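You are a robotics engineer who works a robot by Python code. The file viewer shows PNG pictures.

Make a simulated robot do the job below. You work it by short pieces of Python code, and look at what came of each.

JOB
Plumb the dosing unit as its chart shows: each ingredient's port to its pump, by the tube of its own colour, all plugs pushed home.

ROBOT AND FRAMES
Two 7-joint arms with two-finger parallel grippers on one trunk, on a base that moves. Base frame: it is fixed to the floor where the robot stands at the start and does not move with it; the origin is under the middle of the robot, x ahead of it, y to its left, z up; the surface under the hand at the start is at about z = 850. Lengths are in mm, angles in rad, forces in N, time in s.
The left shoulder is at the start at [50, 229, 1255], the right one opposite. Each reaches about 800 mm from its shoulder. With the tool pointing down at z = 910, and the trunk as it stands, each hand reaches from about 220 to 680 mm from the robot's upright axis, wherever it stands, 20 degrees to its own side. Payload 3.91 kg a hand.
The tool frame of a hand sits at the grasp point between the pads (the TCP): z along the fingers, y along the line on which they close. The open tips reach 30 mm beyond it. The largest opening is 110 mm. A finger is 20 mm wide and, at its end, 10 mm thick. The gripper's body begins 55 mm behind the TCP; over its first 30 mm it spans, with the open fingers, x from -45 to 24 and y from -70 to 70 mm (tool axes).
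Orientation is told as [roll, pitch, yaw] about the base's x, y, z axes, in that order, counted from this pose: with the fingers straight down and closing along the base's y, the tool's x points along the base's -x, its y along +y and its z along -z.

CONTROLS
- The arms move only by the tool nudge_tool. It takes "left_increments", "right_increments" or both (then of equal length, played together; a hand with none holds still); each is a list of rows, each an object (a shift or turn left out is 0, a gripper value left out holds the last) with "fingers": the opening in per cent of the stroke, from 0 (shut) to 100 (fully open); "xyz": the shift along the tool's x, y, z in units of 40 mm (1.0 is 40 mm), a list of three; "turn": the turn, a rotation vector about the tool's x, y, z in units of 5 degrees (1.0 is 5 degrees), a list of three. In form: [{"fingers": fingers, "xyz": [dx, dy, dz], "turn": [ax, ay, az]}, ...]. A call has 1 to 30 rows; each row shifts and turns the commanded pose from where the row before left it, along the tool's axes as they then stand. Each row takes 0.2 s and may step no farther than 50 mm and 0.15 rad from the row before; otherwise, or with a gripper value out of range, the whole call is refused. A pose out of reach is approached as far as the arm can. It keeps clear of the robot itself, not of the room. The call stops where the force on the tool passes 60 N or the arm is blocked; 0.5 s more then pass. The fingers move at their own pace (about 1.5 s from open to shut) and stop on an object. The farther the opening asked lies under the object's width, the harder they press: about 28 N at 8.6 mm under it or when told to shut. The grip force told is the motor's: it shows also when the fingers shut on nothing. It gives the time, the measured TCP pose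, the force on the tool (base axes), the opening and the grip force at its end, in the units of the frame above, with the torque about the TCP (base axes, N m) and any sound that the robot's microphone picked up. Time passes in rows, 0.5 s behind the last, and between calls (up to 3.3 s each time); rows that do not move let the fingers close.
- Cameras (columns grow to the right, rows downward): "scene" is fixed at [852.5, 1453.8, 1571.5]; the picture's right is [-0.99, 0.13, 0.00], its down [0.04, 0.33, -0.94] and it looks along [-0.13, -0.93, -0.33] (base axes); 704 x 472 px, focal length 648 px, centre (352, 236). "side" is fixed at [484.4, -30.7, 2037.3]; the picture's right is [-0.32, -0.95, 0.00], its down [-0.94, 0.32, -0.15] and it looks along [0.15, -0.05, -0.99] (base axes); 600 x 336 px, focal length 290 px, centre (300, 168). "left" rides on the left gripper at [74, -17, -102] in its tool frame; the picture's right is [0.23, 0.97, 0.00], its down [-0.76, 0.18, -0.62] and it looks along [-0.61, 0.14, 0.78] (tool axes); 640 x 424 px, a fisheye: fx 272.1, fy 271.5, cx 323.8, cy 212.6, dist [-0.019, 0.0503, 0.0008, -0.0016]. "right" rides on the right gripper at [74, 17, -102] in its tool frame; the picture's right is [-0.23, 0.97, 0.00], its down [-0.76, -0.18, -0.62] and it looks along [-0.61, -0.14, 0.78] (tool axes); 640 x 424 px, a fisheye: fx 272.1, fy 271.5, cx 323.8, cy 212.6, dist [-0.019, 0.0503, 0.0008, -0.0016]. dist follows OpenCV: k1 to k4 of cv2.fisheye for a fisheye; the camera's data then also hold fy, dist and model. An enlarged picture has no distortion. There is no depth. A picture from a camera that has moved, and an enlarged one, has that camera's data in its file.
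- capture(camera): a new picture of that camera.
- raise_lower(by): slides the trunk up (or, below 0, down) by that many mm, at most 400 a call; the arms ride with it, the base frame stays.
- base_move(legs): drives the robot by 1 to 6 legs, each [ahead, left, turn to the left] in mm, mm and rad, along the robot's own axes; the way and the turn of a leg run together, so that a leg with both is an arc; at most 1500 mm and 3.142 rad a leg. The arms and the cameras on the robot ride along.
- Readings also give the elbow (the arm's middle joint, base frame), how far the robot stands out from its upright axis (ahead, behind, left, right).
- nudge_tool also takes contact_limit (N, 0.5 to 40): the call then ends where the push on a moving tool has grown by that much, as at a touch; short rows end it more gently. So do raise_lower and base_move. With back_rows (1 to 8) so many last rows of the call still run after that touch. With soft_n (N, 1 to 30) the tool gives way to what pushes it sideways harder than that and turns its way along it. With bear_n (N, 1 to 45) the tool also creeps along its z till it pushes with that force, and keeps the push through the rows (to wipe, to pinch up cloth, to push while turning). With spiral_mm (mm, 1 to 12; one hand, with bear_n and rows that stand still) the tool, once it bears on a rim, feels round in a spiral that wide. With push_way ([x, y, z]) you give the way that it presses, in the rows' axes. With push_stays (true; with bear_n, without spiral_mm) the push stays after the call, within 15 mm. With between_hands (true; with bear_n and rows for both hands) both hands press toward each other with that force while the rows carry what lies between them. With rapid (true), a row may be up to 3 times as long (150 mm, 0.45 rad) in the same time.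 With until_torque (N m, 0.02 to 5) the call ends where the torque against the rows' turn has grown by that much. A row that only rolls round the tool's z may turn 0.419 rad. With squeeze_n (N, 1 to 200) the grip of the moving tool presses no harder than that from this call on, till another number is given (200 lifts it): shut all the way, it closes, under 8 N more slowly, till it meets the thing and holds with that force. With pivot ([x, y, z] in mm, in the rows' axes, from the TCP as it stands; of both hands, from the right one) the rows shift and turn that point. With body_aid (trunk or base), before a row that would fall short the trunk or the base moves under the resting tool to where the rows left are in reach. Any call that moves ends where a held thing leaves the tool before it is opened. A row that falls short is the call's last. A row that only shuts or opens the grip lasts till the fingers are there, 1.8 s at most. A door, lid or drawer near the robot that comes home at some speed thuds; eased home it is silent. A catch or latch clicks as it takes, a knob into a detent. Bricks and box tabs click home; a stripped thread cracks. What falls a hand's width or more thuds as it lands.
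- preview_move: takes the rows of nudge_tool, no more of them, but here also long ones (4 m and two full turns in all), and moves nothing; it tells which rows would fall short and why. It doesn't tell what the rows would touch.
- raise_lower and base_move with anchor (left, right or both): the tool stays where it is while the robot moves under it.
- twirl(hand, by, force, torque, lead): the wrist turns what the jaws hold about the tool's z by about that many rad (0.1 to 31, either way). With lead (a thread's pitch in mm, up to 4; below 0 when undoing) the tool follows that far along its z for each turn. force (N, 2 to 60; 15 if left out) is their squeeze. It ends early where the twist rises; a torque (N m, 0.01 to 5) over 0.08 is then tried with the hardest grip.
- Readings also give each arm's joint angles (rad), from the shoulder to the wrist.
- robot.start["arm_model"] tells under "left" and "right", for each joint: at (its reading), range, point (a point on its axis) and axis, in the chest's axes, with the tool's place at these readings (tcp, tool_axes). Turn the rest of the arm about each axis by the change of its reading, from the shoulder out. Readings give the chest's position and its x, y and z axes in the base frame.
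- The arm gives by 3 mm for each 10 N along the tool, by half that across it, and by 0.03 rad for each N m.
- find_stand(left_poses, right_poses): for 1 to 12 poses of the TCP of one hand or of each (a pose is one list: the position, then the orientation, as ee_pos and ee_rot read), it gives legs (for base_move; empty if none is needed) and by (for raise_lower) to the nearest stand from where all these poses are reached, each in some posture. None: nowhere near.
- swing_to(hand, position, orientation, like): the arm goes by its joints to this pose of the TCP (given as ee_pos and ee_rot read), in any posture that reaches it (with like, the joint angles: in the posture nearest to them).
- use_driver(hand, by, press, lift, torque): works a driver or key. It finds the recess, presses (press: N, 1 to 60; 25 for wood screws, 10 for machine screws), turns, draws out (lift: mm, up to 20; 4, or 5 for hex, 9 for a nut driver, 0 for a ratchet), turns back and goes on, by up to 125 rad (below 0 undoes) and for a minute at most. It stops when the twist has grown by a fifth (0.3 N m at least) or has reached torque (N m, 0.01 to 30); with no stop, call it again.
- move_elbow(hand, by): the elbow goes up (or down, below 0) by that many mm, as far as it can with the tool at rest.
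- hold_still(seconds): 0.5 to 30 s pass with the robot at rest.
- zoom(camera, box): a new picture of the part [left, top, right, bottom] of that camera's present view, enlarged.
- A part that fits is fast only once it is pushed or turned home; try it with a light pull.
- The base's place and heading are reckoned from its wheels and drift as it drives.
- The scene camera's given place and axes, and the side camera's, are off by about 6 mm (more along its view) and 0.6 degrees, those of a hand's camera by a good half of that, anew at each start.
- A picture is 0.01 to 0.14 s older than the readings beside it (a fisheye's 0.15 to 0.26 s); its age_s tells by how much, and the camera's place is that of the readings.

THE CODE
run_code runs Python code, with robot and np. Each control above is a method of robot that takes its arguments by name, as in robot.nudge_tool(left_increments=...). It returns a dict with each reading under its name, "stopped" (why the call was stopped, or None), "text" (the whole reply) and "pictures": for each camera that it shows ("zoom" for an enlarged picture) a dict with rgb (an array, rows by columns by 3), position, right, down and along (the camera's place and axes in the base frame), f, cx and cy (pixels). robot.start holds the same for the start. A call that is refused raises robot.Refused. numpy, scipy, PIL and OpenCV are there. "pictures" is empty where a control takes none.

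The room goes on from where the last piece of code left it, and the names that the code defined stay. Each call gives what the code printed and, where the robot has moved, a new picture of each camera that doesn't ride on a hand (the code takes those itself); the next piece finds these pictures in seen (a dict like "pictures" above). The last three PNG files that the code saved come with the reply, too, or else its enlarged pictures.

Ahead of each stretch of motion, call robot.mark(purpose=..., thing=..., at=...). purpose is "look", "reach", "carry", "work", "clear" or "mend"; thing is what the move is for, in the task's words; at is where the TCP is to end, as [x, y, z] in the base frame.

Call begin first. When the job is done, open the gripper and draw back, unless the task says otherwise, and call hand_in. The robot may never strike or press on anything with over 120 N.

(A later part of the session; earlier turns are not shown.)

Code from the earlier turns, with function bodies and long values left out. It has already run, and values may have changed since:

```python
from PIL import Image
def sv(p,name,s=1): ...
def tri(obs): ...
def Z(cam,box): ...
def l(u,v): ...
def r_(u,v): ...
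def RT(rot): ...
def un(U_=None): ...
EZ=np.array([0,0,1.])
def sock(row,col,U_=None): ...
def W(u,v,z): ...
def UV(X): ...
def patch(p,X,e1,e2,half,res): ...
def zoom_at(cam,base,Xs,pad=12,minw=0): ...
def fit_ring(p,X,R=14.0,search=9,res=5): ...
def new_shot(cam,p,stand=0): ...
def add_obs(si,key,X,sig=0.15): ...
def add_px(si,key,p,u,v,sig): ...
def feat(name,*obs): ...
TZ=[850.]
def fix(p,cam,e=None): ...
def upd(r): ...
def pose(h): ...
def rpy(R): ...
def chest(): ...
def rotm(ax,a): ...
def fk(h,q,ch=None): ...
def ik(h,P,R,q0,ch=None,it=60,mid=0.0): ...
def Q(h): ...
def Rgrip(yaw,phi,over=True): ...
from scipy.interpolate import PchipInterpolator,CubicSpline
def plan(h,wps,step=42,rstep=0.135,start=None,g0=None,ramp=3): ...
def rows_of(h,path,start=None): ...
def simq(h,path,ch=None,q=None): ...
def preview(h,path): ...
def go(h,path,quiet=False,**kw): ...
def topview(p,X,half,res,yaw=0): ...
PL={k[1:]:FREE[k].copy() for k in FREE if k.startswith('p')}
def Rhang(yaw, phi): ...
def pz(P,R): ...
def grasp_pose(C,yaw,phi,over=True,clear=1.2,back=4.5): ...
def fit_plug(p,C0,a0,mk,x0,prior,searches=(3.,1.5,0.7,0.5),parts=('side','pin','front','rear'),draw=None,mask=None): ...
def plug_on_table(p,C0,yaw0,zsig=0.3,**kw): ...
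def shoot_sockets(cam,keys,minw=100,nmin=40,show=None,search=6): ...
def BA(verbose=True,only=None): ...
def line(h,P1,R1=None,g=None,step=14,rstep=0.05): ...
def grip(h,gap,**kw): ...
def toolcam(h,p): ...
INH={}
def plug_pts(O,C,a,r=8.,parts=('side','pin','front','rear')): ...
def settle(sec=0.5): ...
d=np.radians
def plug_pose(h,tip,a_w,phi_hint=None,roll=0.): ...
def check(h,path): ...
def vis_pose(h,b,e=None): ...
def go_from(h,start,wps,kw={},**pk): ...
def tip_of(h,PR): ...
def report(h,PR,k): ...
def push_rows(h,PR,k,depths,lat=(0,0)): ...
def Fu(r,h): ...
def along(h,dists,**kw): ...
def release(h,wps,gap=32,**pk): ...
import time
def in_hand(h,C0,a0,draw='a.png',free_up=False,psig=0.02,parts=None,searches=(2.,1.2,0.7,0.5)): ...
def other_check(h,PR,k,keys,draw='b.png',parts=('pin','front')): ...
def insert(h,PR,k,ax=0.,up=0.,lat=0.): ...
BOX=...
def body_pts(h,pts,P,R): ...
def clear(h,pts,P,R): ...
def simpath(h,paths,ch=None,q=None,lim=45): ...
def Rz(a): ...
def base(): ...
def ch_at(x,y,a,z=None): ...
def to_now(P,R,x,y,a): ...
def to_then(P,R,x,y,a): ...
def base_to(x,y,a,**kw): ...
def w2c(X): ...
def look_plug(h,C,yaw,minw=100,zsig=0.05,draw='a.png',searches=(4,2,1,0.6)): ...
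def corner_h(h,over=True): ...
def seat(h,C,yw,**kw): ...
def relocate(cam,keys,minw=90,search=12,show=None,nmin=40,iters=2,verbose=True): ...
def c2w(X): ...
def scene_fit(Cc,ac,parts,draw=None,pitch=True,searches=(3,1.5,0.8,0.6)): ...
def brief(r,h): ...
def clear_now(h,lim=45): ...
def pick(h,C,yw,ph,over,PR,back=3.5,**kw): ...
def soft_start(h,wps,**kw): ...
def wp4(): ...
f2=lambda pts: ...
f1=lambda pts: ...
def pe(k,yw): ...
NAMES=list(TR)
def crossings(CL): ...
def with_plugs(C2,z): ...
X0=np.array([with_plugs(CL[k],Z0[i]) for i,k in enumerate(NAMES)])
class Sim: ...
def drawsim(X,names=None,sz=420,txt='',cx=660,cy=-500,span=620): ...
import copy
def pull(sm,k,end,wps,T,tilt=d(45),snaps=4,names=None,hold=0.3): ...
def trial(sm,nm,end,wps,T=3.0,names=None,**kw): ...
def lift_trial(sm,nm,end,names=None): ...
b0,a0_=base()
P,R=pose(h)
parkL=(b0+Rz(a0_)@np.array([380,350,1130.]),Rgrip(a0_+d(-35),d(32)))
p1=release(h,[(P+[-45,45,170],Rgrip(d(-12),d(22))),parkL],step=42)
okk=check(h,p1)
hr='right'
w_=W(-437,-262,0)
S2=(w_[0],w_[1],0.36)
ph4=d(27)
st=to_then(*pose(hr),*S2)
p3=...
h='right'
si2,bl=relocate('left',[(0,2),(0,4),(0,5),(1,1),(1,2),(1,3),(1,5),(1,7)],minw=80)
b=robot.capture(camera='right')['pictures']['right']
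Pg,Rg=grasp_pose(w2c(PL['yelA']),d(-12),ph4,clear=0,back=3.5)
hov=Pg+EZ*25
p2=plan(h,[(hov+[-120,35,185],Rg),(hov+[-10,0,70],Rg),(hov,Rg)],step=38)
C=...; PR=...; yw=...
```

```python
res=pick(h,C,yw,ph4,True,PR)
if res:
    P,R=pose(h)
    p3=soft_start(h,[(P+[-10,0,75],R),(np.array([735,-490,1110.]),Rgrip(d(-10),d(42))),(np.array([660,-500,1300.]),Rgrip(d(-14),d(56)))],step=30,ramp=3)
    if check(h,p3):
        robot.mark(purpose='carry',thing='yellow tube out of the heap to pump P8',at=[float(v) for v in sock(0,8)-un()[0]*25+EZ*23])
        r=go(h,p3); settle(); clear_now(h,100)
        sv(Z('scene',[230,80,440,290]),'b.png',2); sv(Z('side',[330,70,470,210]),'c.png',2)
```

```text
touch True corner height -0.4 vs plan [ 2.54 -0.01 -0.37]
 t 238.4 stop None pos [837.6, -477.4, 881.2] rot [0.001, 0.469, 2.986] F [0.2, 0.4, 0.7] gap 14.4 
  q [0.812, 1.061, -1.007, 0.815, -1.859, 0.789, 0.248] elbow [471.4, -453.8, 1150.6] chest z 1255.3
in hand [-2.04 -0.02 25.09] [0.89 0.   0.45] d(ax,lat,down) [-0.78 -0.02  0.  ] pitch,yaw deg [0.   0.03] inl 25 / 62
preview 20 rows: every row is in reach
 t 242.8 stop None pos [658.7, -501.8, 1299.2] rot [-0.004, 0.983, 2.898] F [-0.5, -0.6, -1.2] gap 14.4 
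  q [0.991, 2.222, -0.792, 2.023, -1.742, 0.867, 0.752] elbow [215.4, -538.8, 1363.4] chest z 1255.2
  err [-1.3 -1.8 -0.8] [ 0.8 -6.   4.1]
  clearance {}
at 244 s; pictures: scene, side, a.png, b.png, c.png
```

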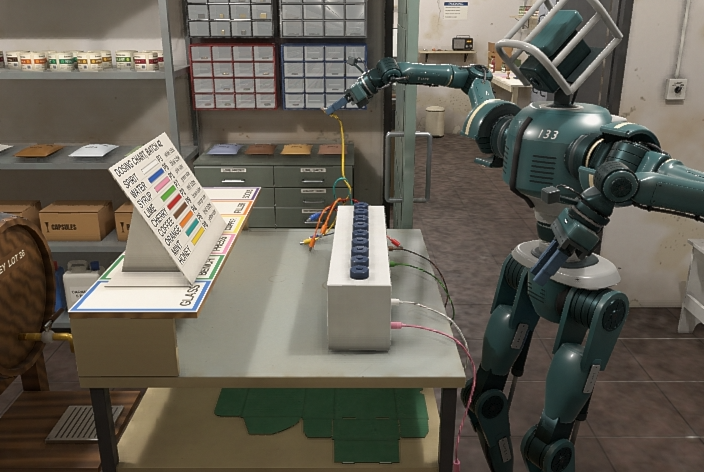

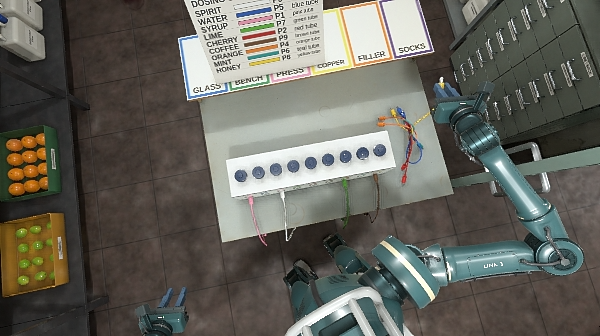

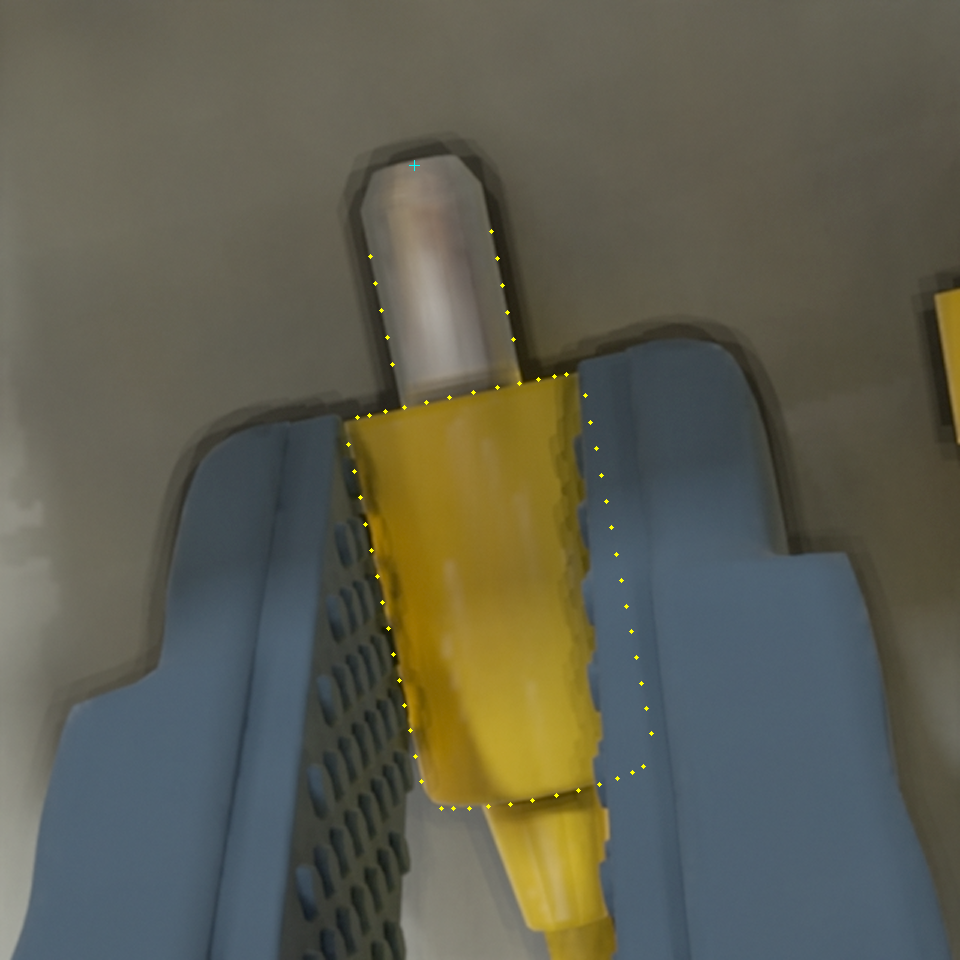

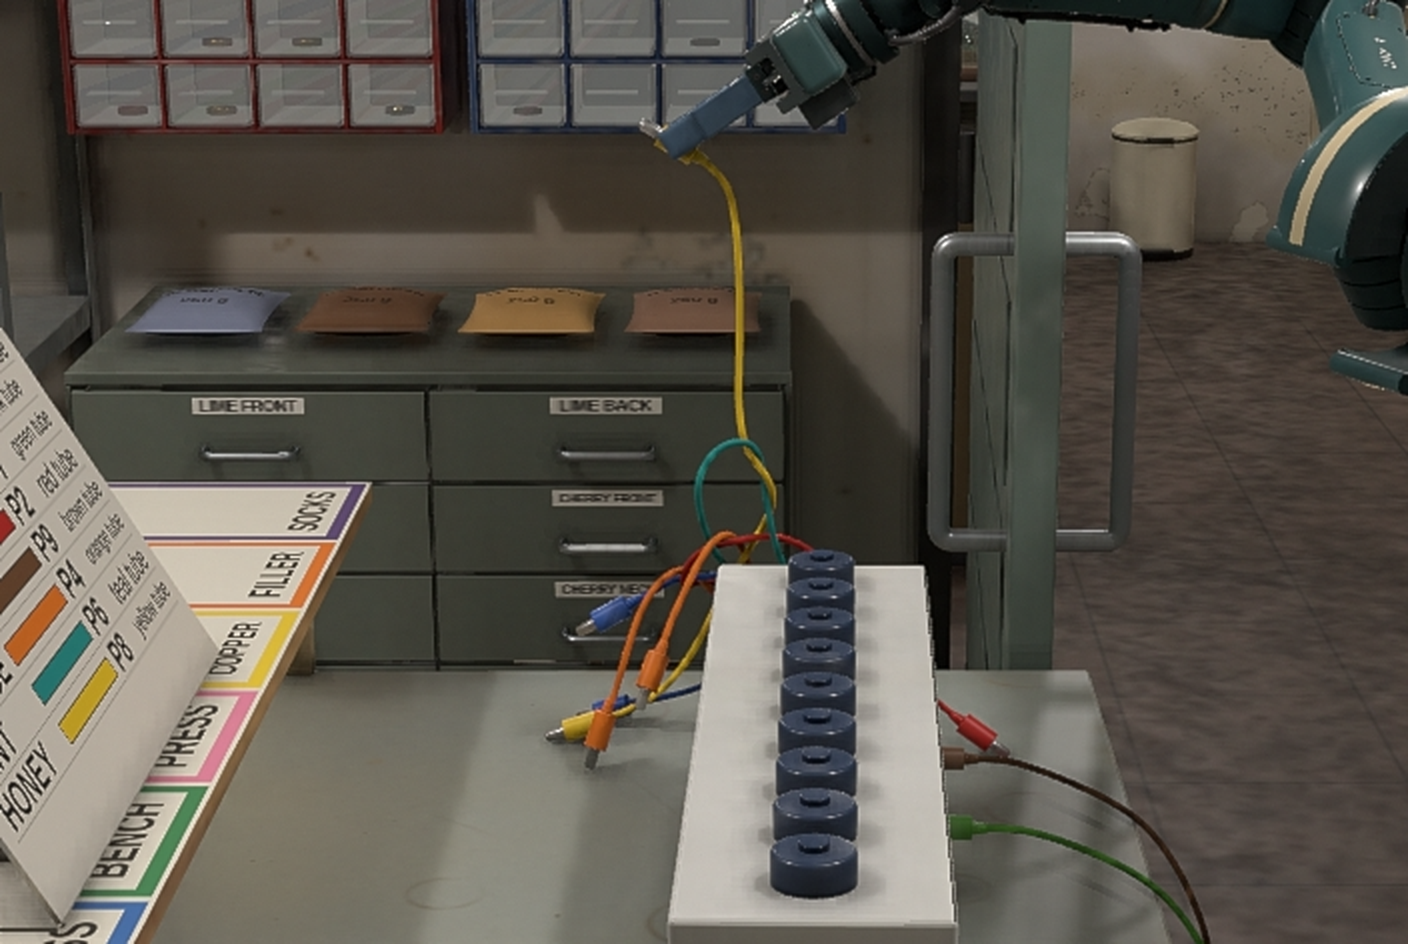

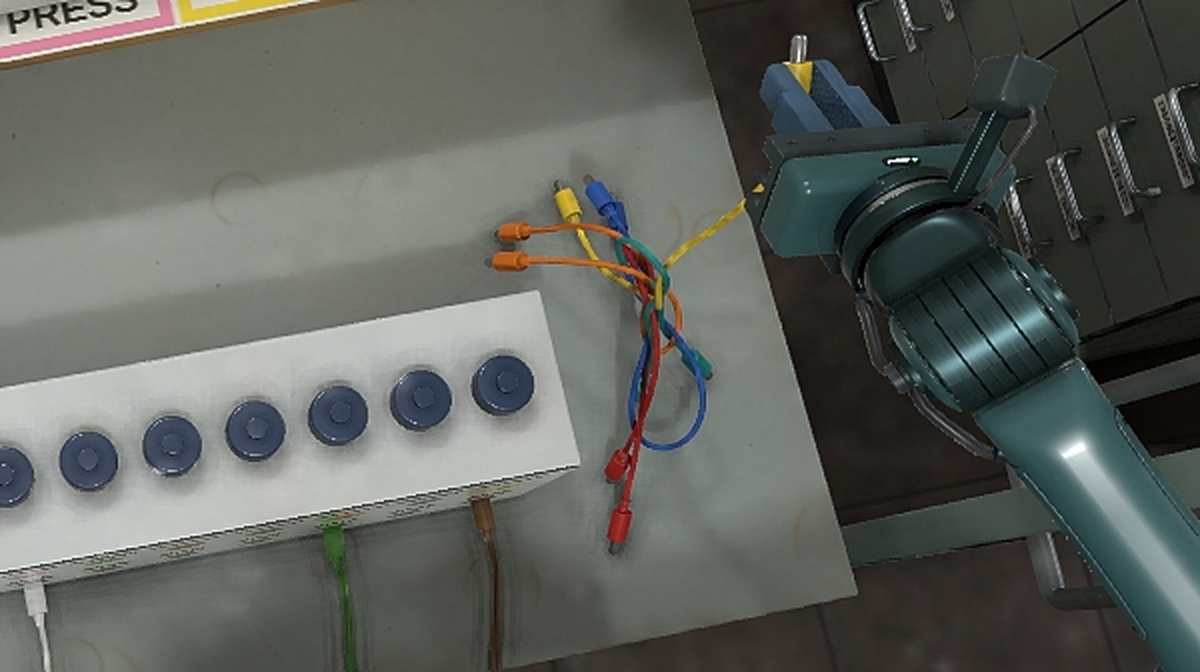

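```python
zc=fix(Z('scene',[285,165,415,265]),'scene'); zs=fix(Z('side',[370,100,440,190]),'side'); sv(zc,'a.png',2); sv(zs,'b.png',2.5)
def real_pull(sm,k,end,poses,T,snaps=1,out=None):
    """poses: list of (centre,axis) of the held plug, in the start's frame, z over the table"""
    s=copy.deepcopy(sm); ids=[0,1,2] if end==0 else [s.M-1,s.M-2,s.M-3]; P0=s.X[k,ids].copy(); a=P0[0]-P0[2]; a/=np.linalg.norm(a); offs=(P0-P0[1])@a
    pts=np.array([np.r_[P0[1],a*100]]+[np.r_[p,np.array(q)*100] for p,q in poses]); ss=np.r_[0,np.cumsum(np.linalg.norm(np.diff(pts[:,:3],axis=0),axis=1)+1e-3)]
    N=int(T/s.dt); PP=PchipInterpolator(ss/ss[-1],pts)((np.arange(N)+1)/N); AA=PP[:,3:]/np.linalg.norm(PP[:,3:],axis=1)[:,None]
    for i in range(N):
        s.pin={(k,j):PP[i,:3]+o*AA[i] for j,o in zip(ids,offs)}; s.step()
        if out is not None and (i+1)%(N//snaps)==0: out.append(s.X.copy())
    return s
def held(h,P,R):
    C_,a_=INH[h]; return c2w(P+R@C_)+R@a_*7-EZ*TZ[0],R@a_
ims=[]; CAND={}; t0=time.time()
for mu,EI,mp in [(1.0,2.5e8,7),(1.3,1.5e8,7),(1.0,2.5e8,4),(1.0,1.0e8,10)]:
    s_=Sim(X0,mu=mu,mut=0.8,EI=EI,mp=mp); s_.run(0.4); s_=real_pull(s_,0,0,[held(h,*p[:2]) for p in p3[2::3]+[p3[-1]]],3.2); s_.run(0.4); CAND[(mu,EI,mp)]=s_
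    print(mu,EI,mp,dict(zip(NAMES,s_.X[...,2].max(1).round()))); ims.append(drawsim(s_.X,sz=420,txt=str((mu,EI,mp))))
Image.fromarray(np.hstack(ims)).save('c.png'); print(time.time()-t0)
```

```text
1.0 250000000.0 7 {'Y': np.float64(446.0), 'T': np.float64(207.0), 'R': np.float64(155.0), 'O': np.float64(100.0), 'B': np.float64(67.0)}
1.3 150000000.0 7 {'Y': np.float64(446.0), 'T': np.float64(195.0), 'R': np.float64(131.0), 'O': np.float64(101.0), 'B': np.float64(65.0)}
1.0 250000000.0 4 {'Y': np.float64(446.0), 'T': np.float64(203.0), 'R': np.float64(114.0), 'O': np.float64(93.0), 'B': np.float64(58.0)}
1.0 100000000.0 10 {'Y': np.float64(446.0), 'T': np.float64(166.0), 'R': np.float64(107.0), 'O': np.float64(84.0), 'B': np.float64(45.0)}
34.90004515647888
at 248 s; pictures: a.png, b.png, c.png
```

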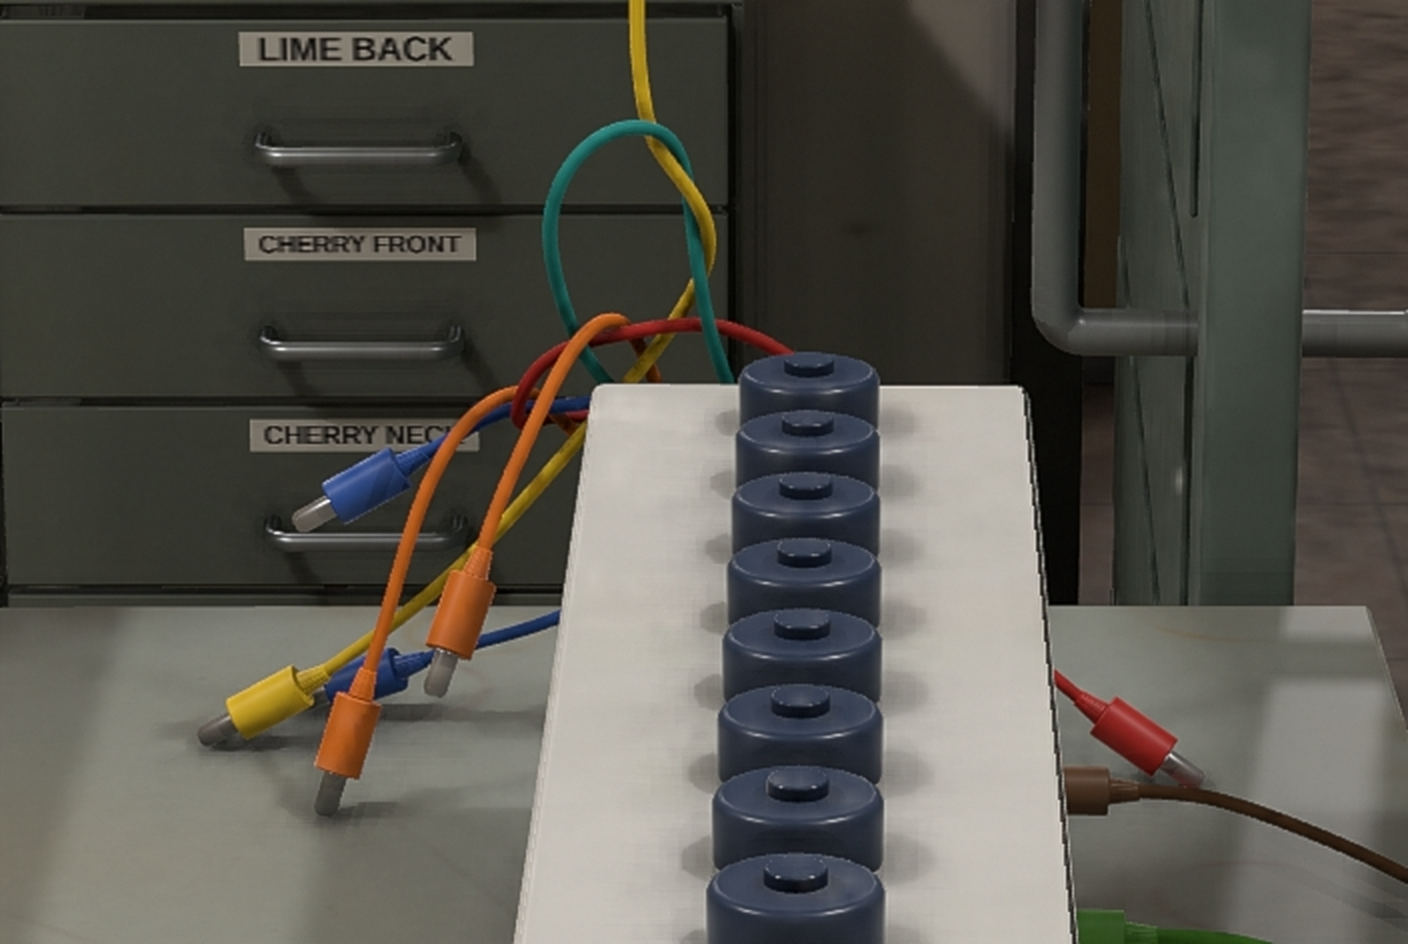

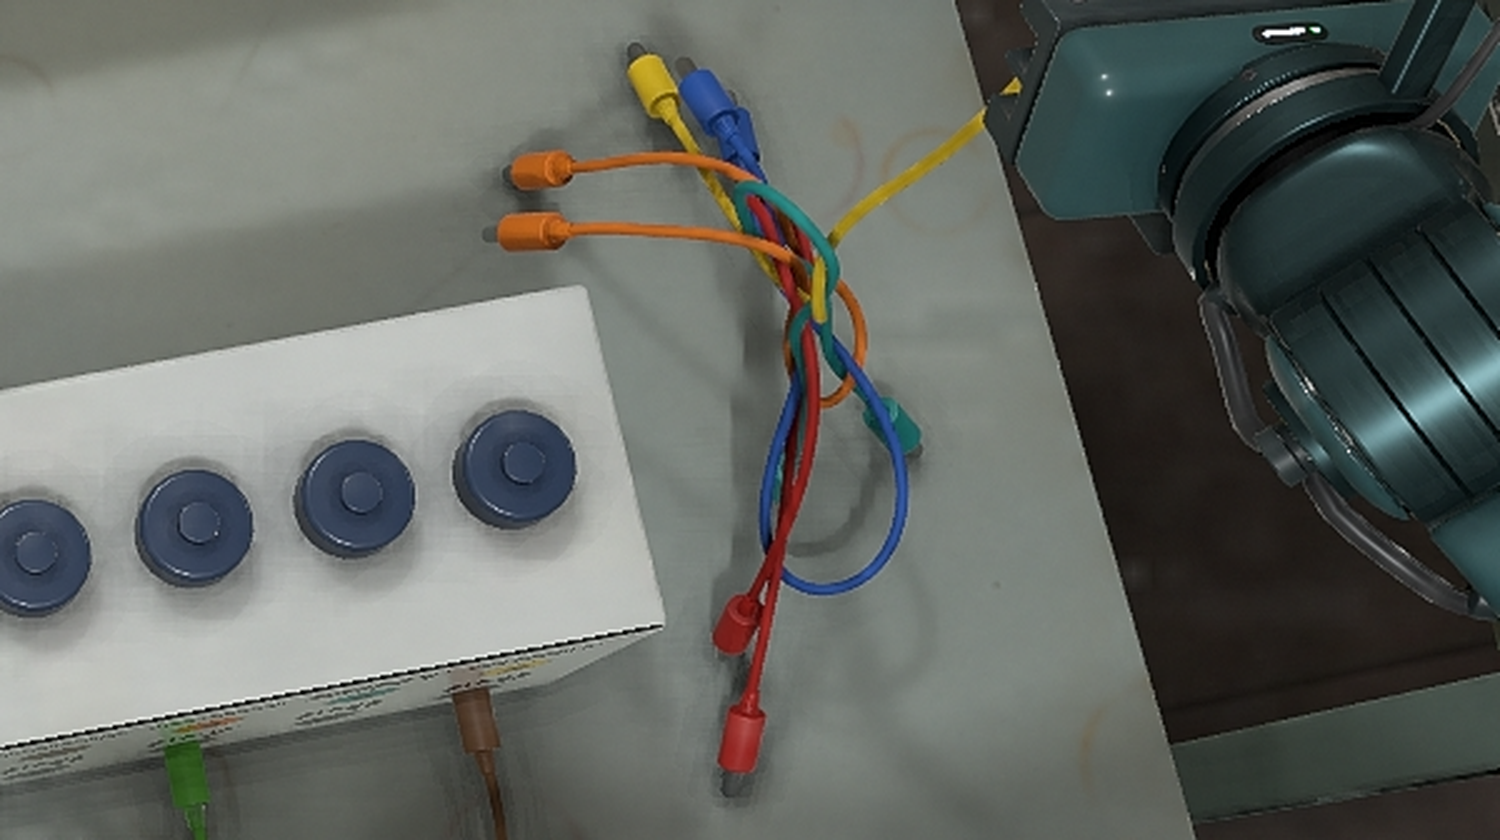

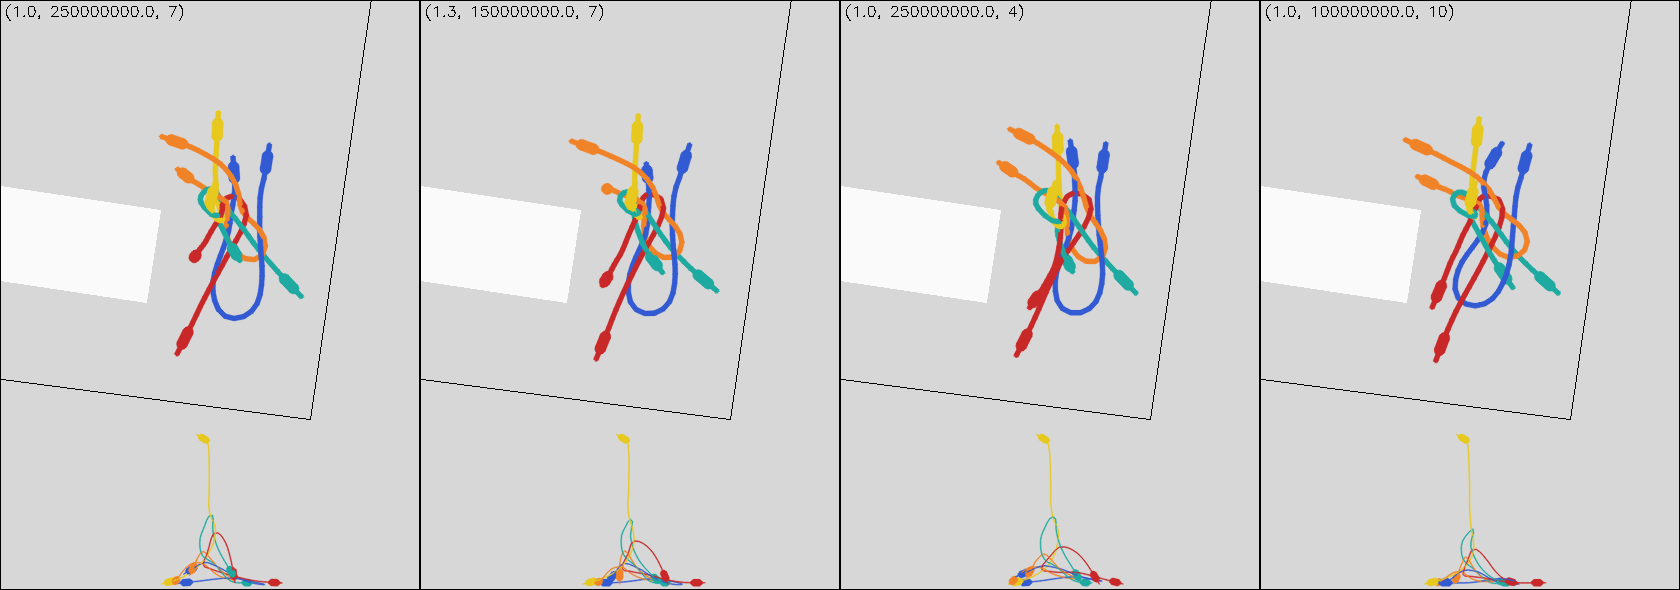

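```python
for nm,a_,b_ in [('teal top',(635,125),(810,215)),('red apex',(700,322),(805,330)),('orange apex',(612,318),(790,255)),('blue plug',(365,485),(705,97))]:
    print(nm,tri([(zc,a_[0]/2,a_[1]/2),(zs,b_[0]/2.5,b_[1]/2.5)]))
def mksim(X,mu,EI,mp,mut=0.8,ky=1/60.):
    s_=Sim(X,mu=mu,mut=mut,EI=EI,mp=mp,ky=ky,dt=4e-4); s_.kb[[0,-1]]=3.5e9; return s_
ims=[]; t0=time.time(); pth=[held(h,*p[:2]) for p in p3[2::3]+[p3[-1]]]; c_,a_=pth[-1]
for mu,EI,mp in [(1.0,5e8,7),(0.7,7e8,7)]:
    s_=mksim(X0,mu,EI,mp); s_.run(0.3); s_=real_pull(s_,0,0,pth,2.8); s_.run(0.3); CAND[(mu,EI,mp)]=s_
    print(mu,EI,mp,dict(zip(NAMES,s_.X[...,2].max(1).round()))); row=[drawsim(s_.X,sz=280,txt=str((mu,EI,mp)))]
    for nm,dv in [('up',[0,0,300]),('back',[-130,0,280])]:
        out=[]; s2=real_pull(s_,0,0,[(c_+dv,a_)],2.0,snaps=3,out=out); s2.run(0.3); out[-1]=s2.X; row+=[drawsim(x,sz=280,txt=nm) for x in out]
    ims.append(np.hstack(row))
Image.fromarray(np.vstack(ims)).save('c.png'); print(time.time()-t0)
```

```text
teal top (array([ 642.37, -487.8 , 1082.04]), [2.6, 2.6])
red apex (array([ 615.73, -504.16, 1008.61]), [1.0, 1.0])
orange apex (array([ 645.24, -509.46, 1009.7 ]), [0.5, 0.5])
blue plug (array([ 729.13, -529.5 ,  948.76]), [0.8, 0.8])
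1.0 500000000.0 7 {'Y': np.float64(446.0), 'T': np.float64(226.0), 'R': np.float64(140.0), 'O': np.float64(158.0), 'B': np.float64(88.0)}
0.7 700000000.0 7 {'Y': np.float64(446.0), 'T': np.float64(227.0), 'R': np.float64(149.0), 'O': np.float64(196.0), 'B': np.float64(126.0)}
39.041587829589844
at 248 s; pictures: c.png
```

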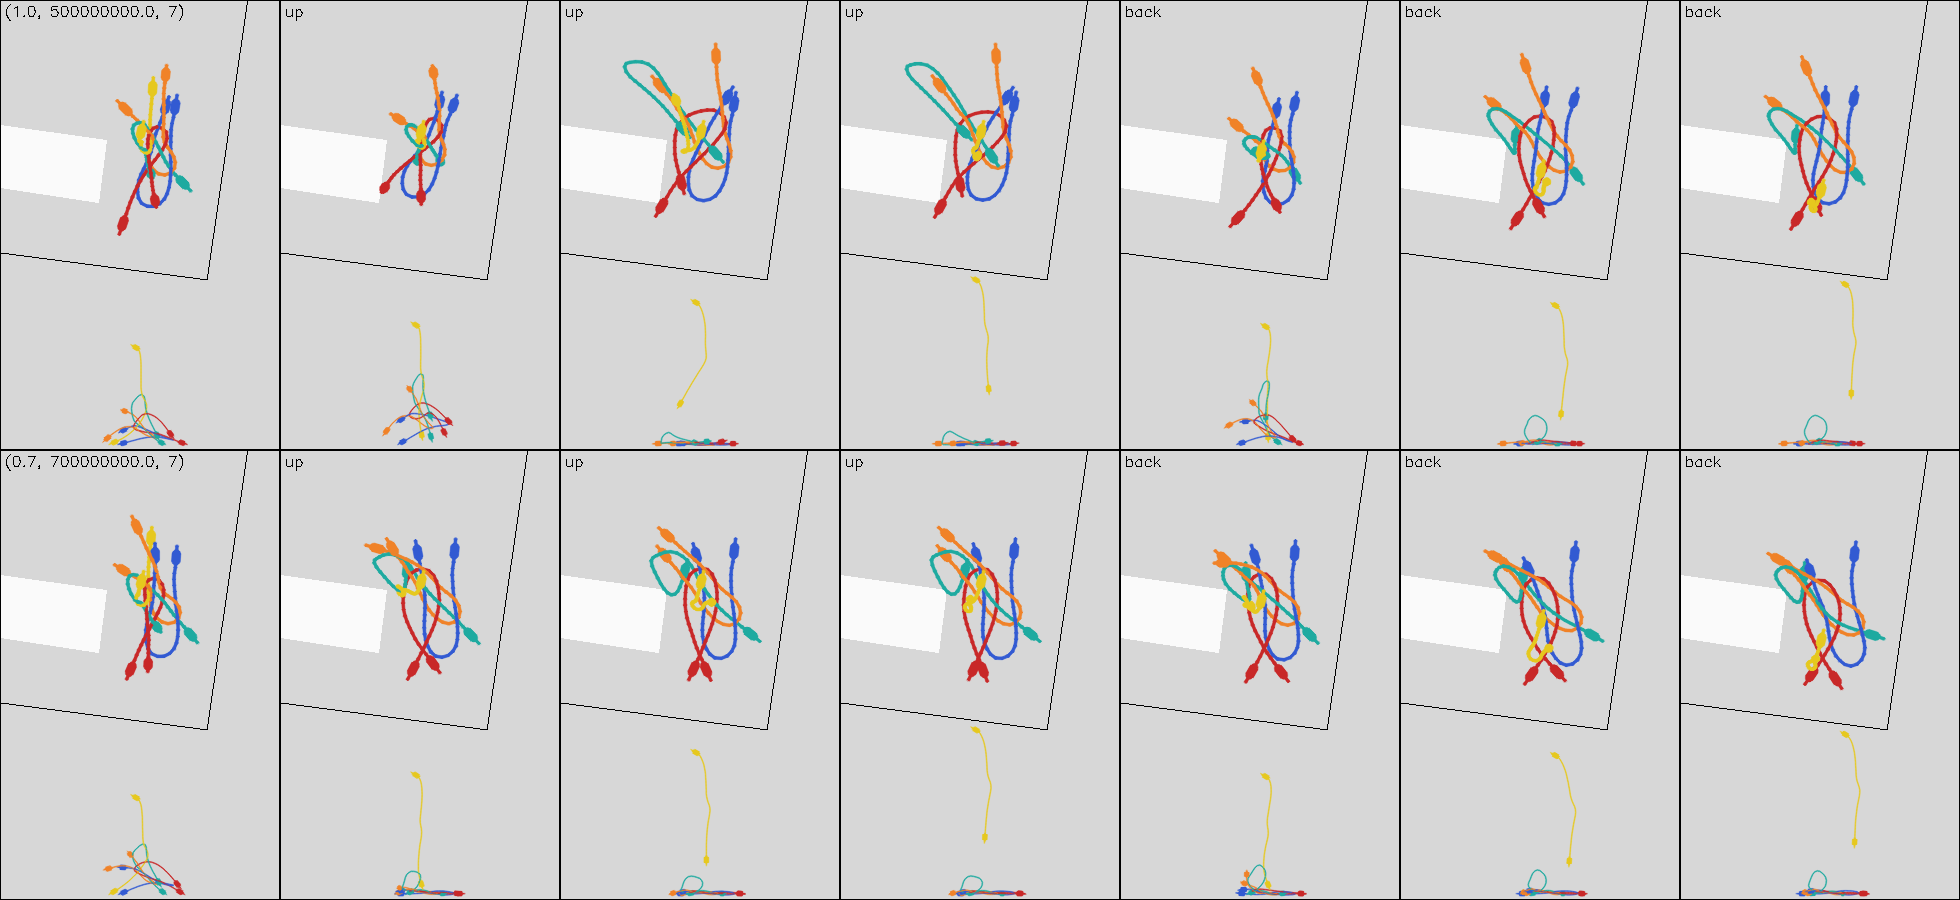

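```python
P,R=pose(h)
p=plan(h,[(P+[-45,0,130],Rgrip(d(-16),d(68)))],step=16,ramp=3)
if check(h,p):
    r=go(h,p); settle(); clear_now(h,100)
    sv(Z('scene',[240,40,450,290]),'b.png',2); sv(Z('side',[340,80,460,210]),'c.png',2)
```

```text
preview 11 rows: every row is in reach
 t 251.9 stop None pos [613.5, -502.5, 1430.4] rot [0.017, 1.183, 2.882] F [-0.6, 0.3, -1.3] gap 14.4 
  q [1.03, 2.332, -0.511, 1.977, -1.625, 0.974, 0.684] elbow [180.0, -521.7, 1375.6] chest z 1255.2
  err [-0.5 -0.5  1.6] [-5.1  5.4  3.9]
  clearance {}
at 253 s; pictures: scene, side, b.png, c.png
```

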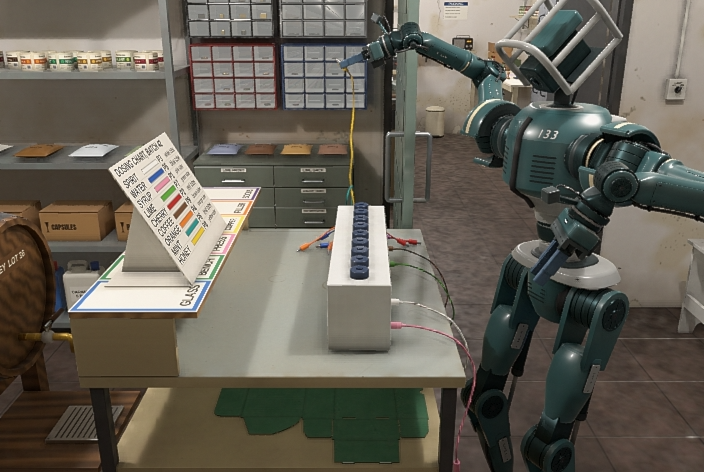

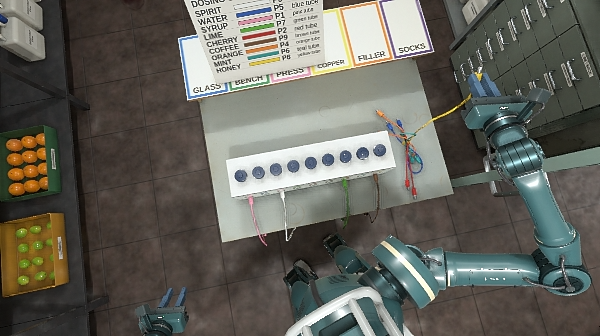

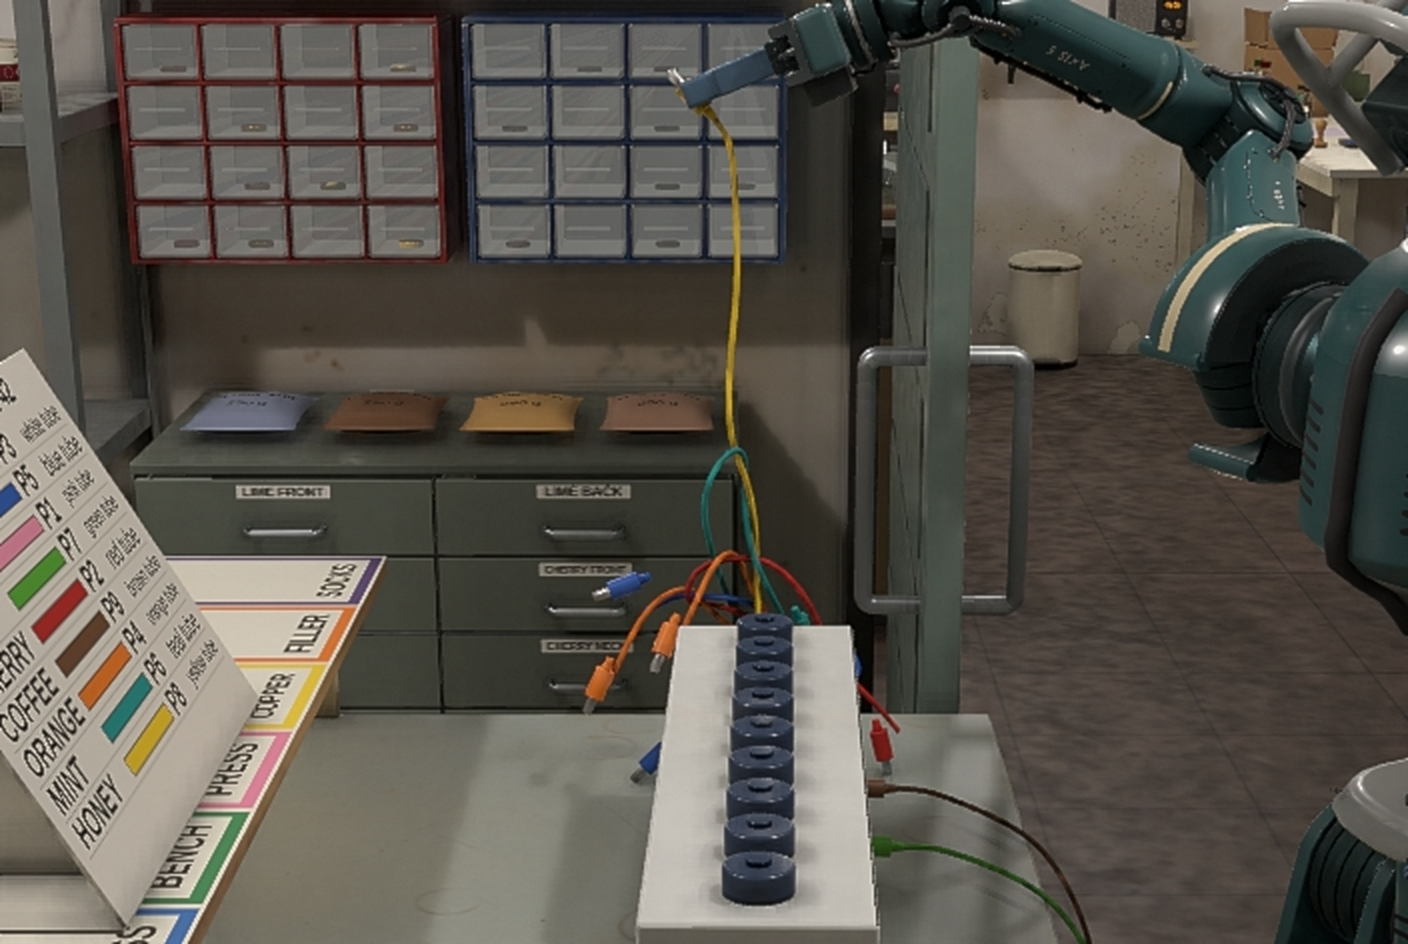

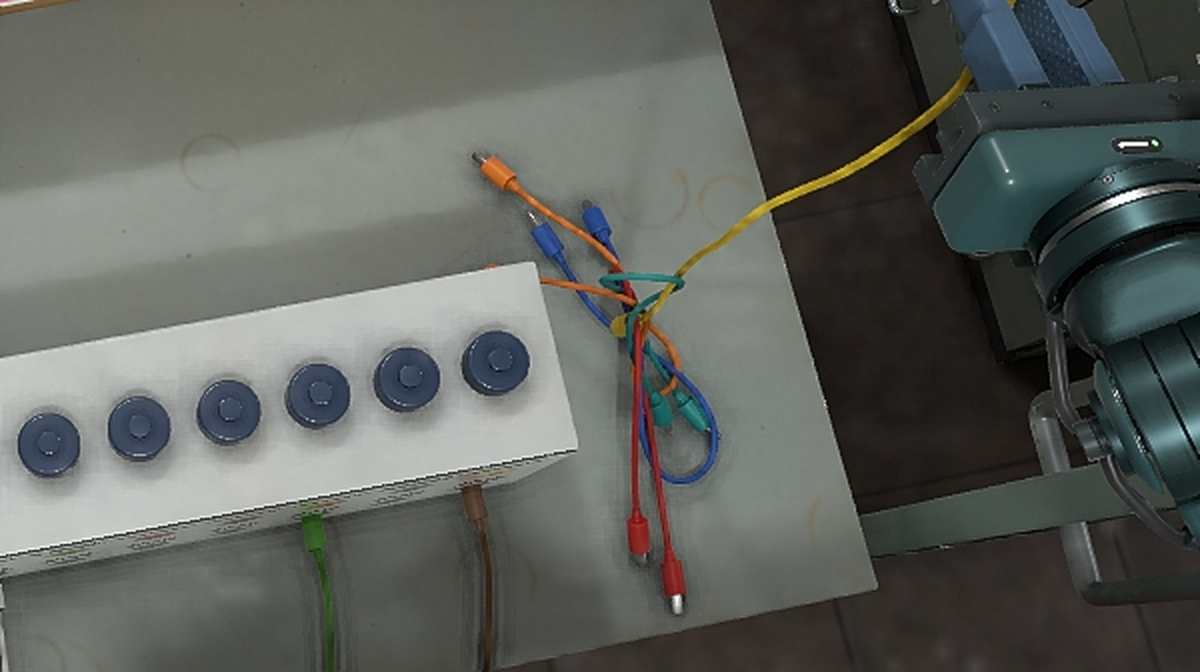

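```python
P,R=pose(h)
p=plan(h,[(P+[8,0,150],Rgrip(d(-16),d(78)))],step=18,ramp=3)
if check(h,p):
    r=go(h,p); settle(1.0); clear_now(h,100)
    sv(Z('scene',[240,0,450,290]),'b.png',2); sv(Z('side',[340,80,460,210]),'c.png',2)
```

```text
preview 11 rows: every row is in reach
 t 258.2 stop None pos [621.2, -501.4, 1579.9] rot [-0.029, 1.363, 2.826] F [-0.1, -0.1, -2.0] gap 14.4 
  q [0.731, 2.325, -0.075, 1.602, -1.541, 1.028, 0.555] elbow [219.0, -506.4, 1423.3] chest z 1254.7
  err [ 0.1  0.1 -0.8] [ 5.3 -3.3 -8. ]
  clearance {}
at 260 s; pictures: scene, side, b.png, c.png
```

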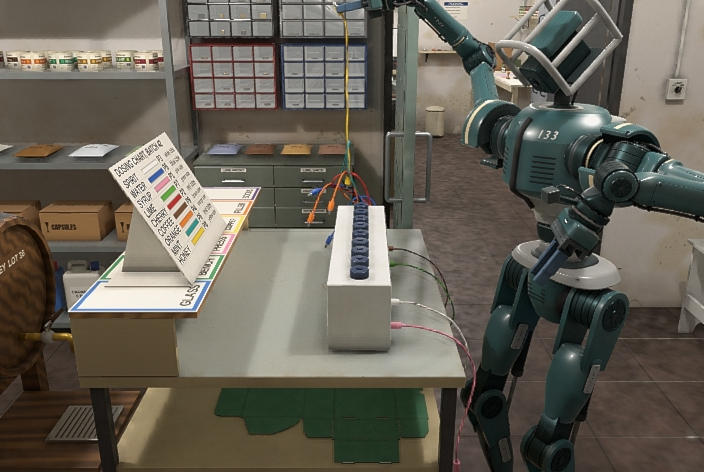

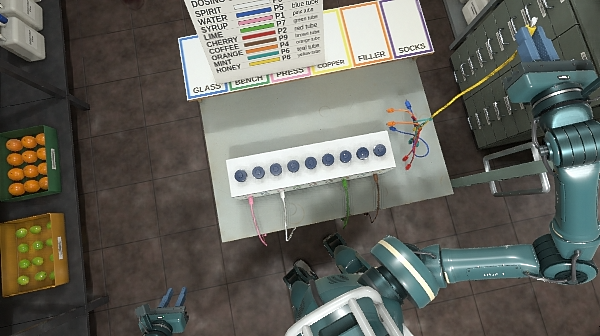

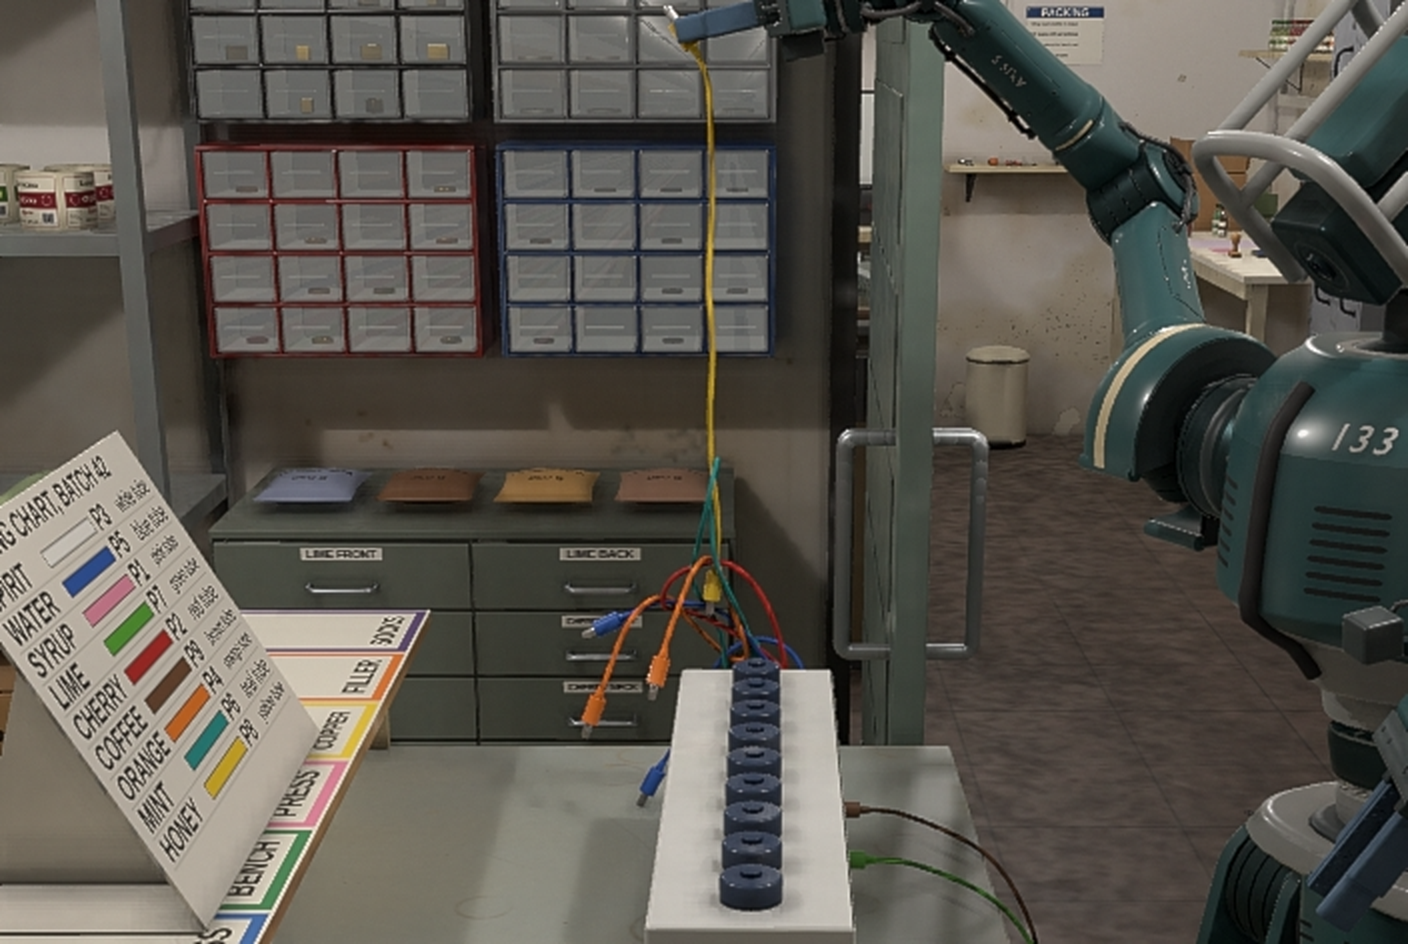

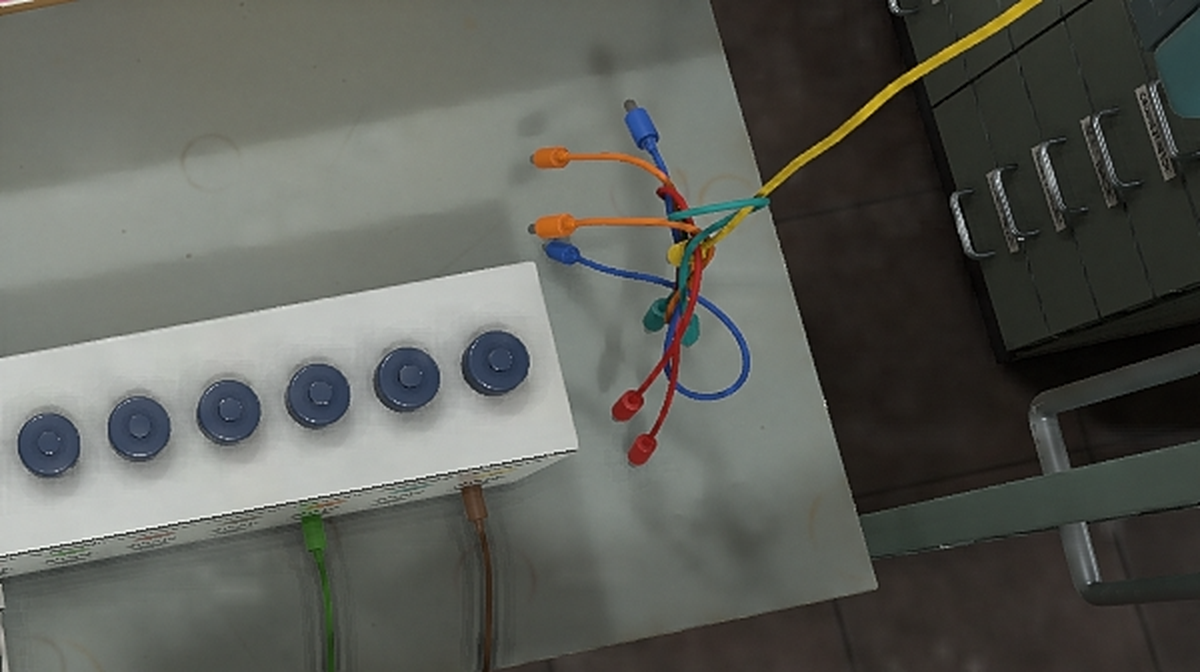

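```python
zc=fix(Z('scene',[305,135,395,215]),'scene'); zs=fix(Z('side',[395,105,440,155]),'side'); sv(zc,'a.png',2); sv(zs,'b.png',2.5)
br=robot.capture(camera='right')['pictures']['right']; sv(br,'c.png',1.2)
```

```text
at 261 s; pictures: a.png, b.png, c.png
```

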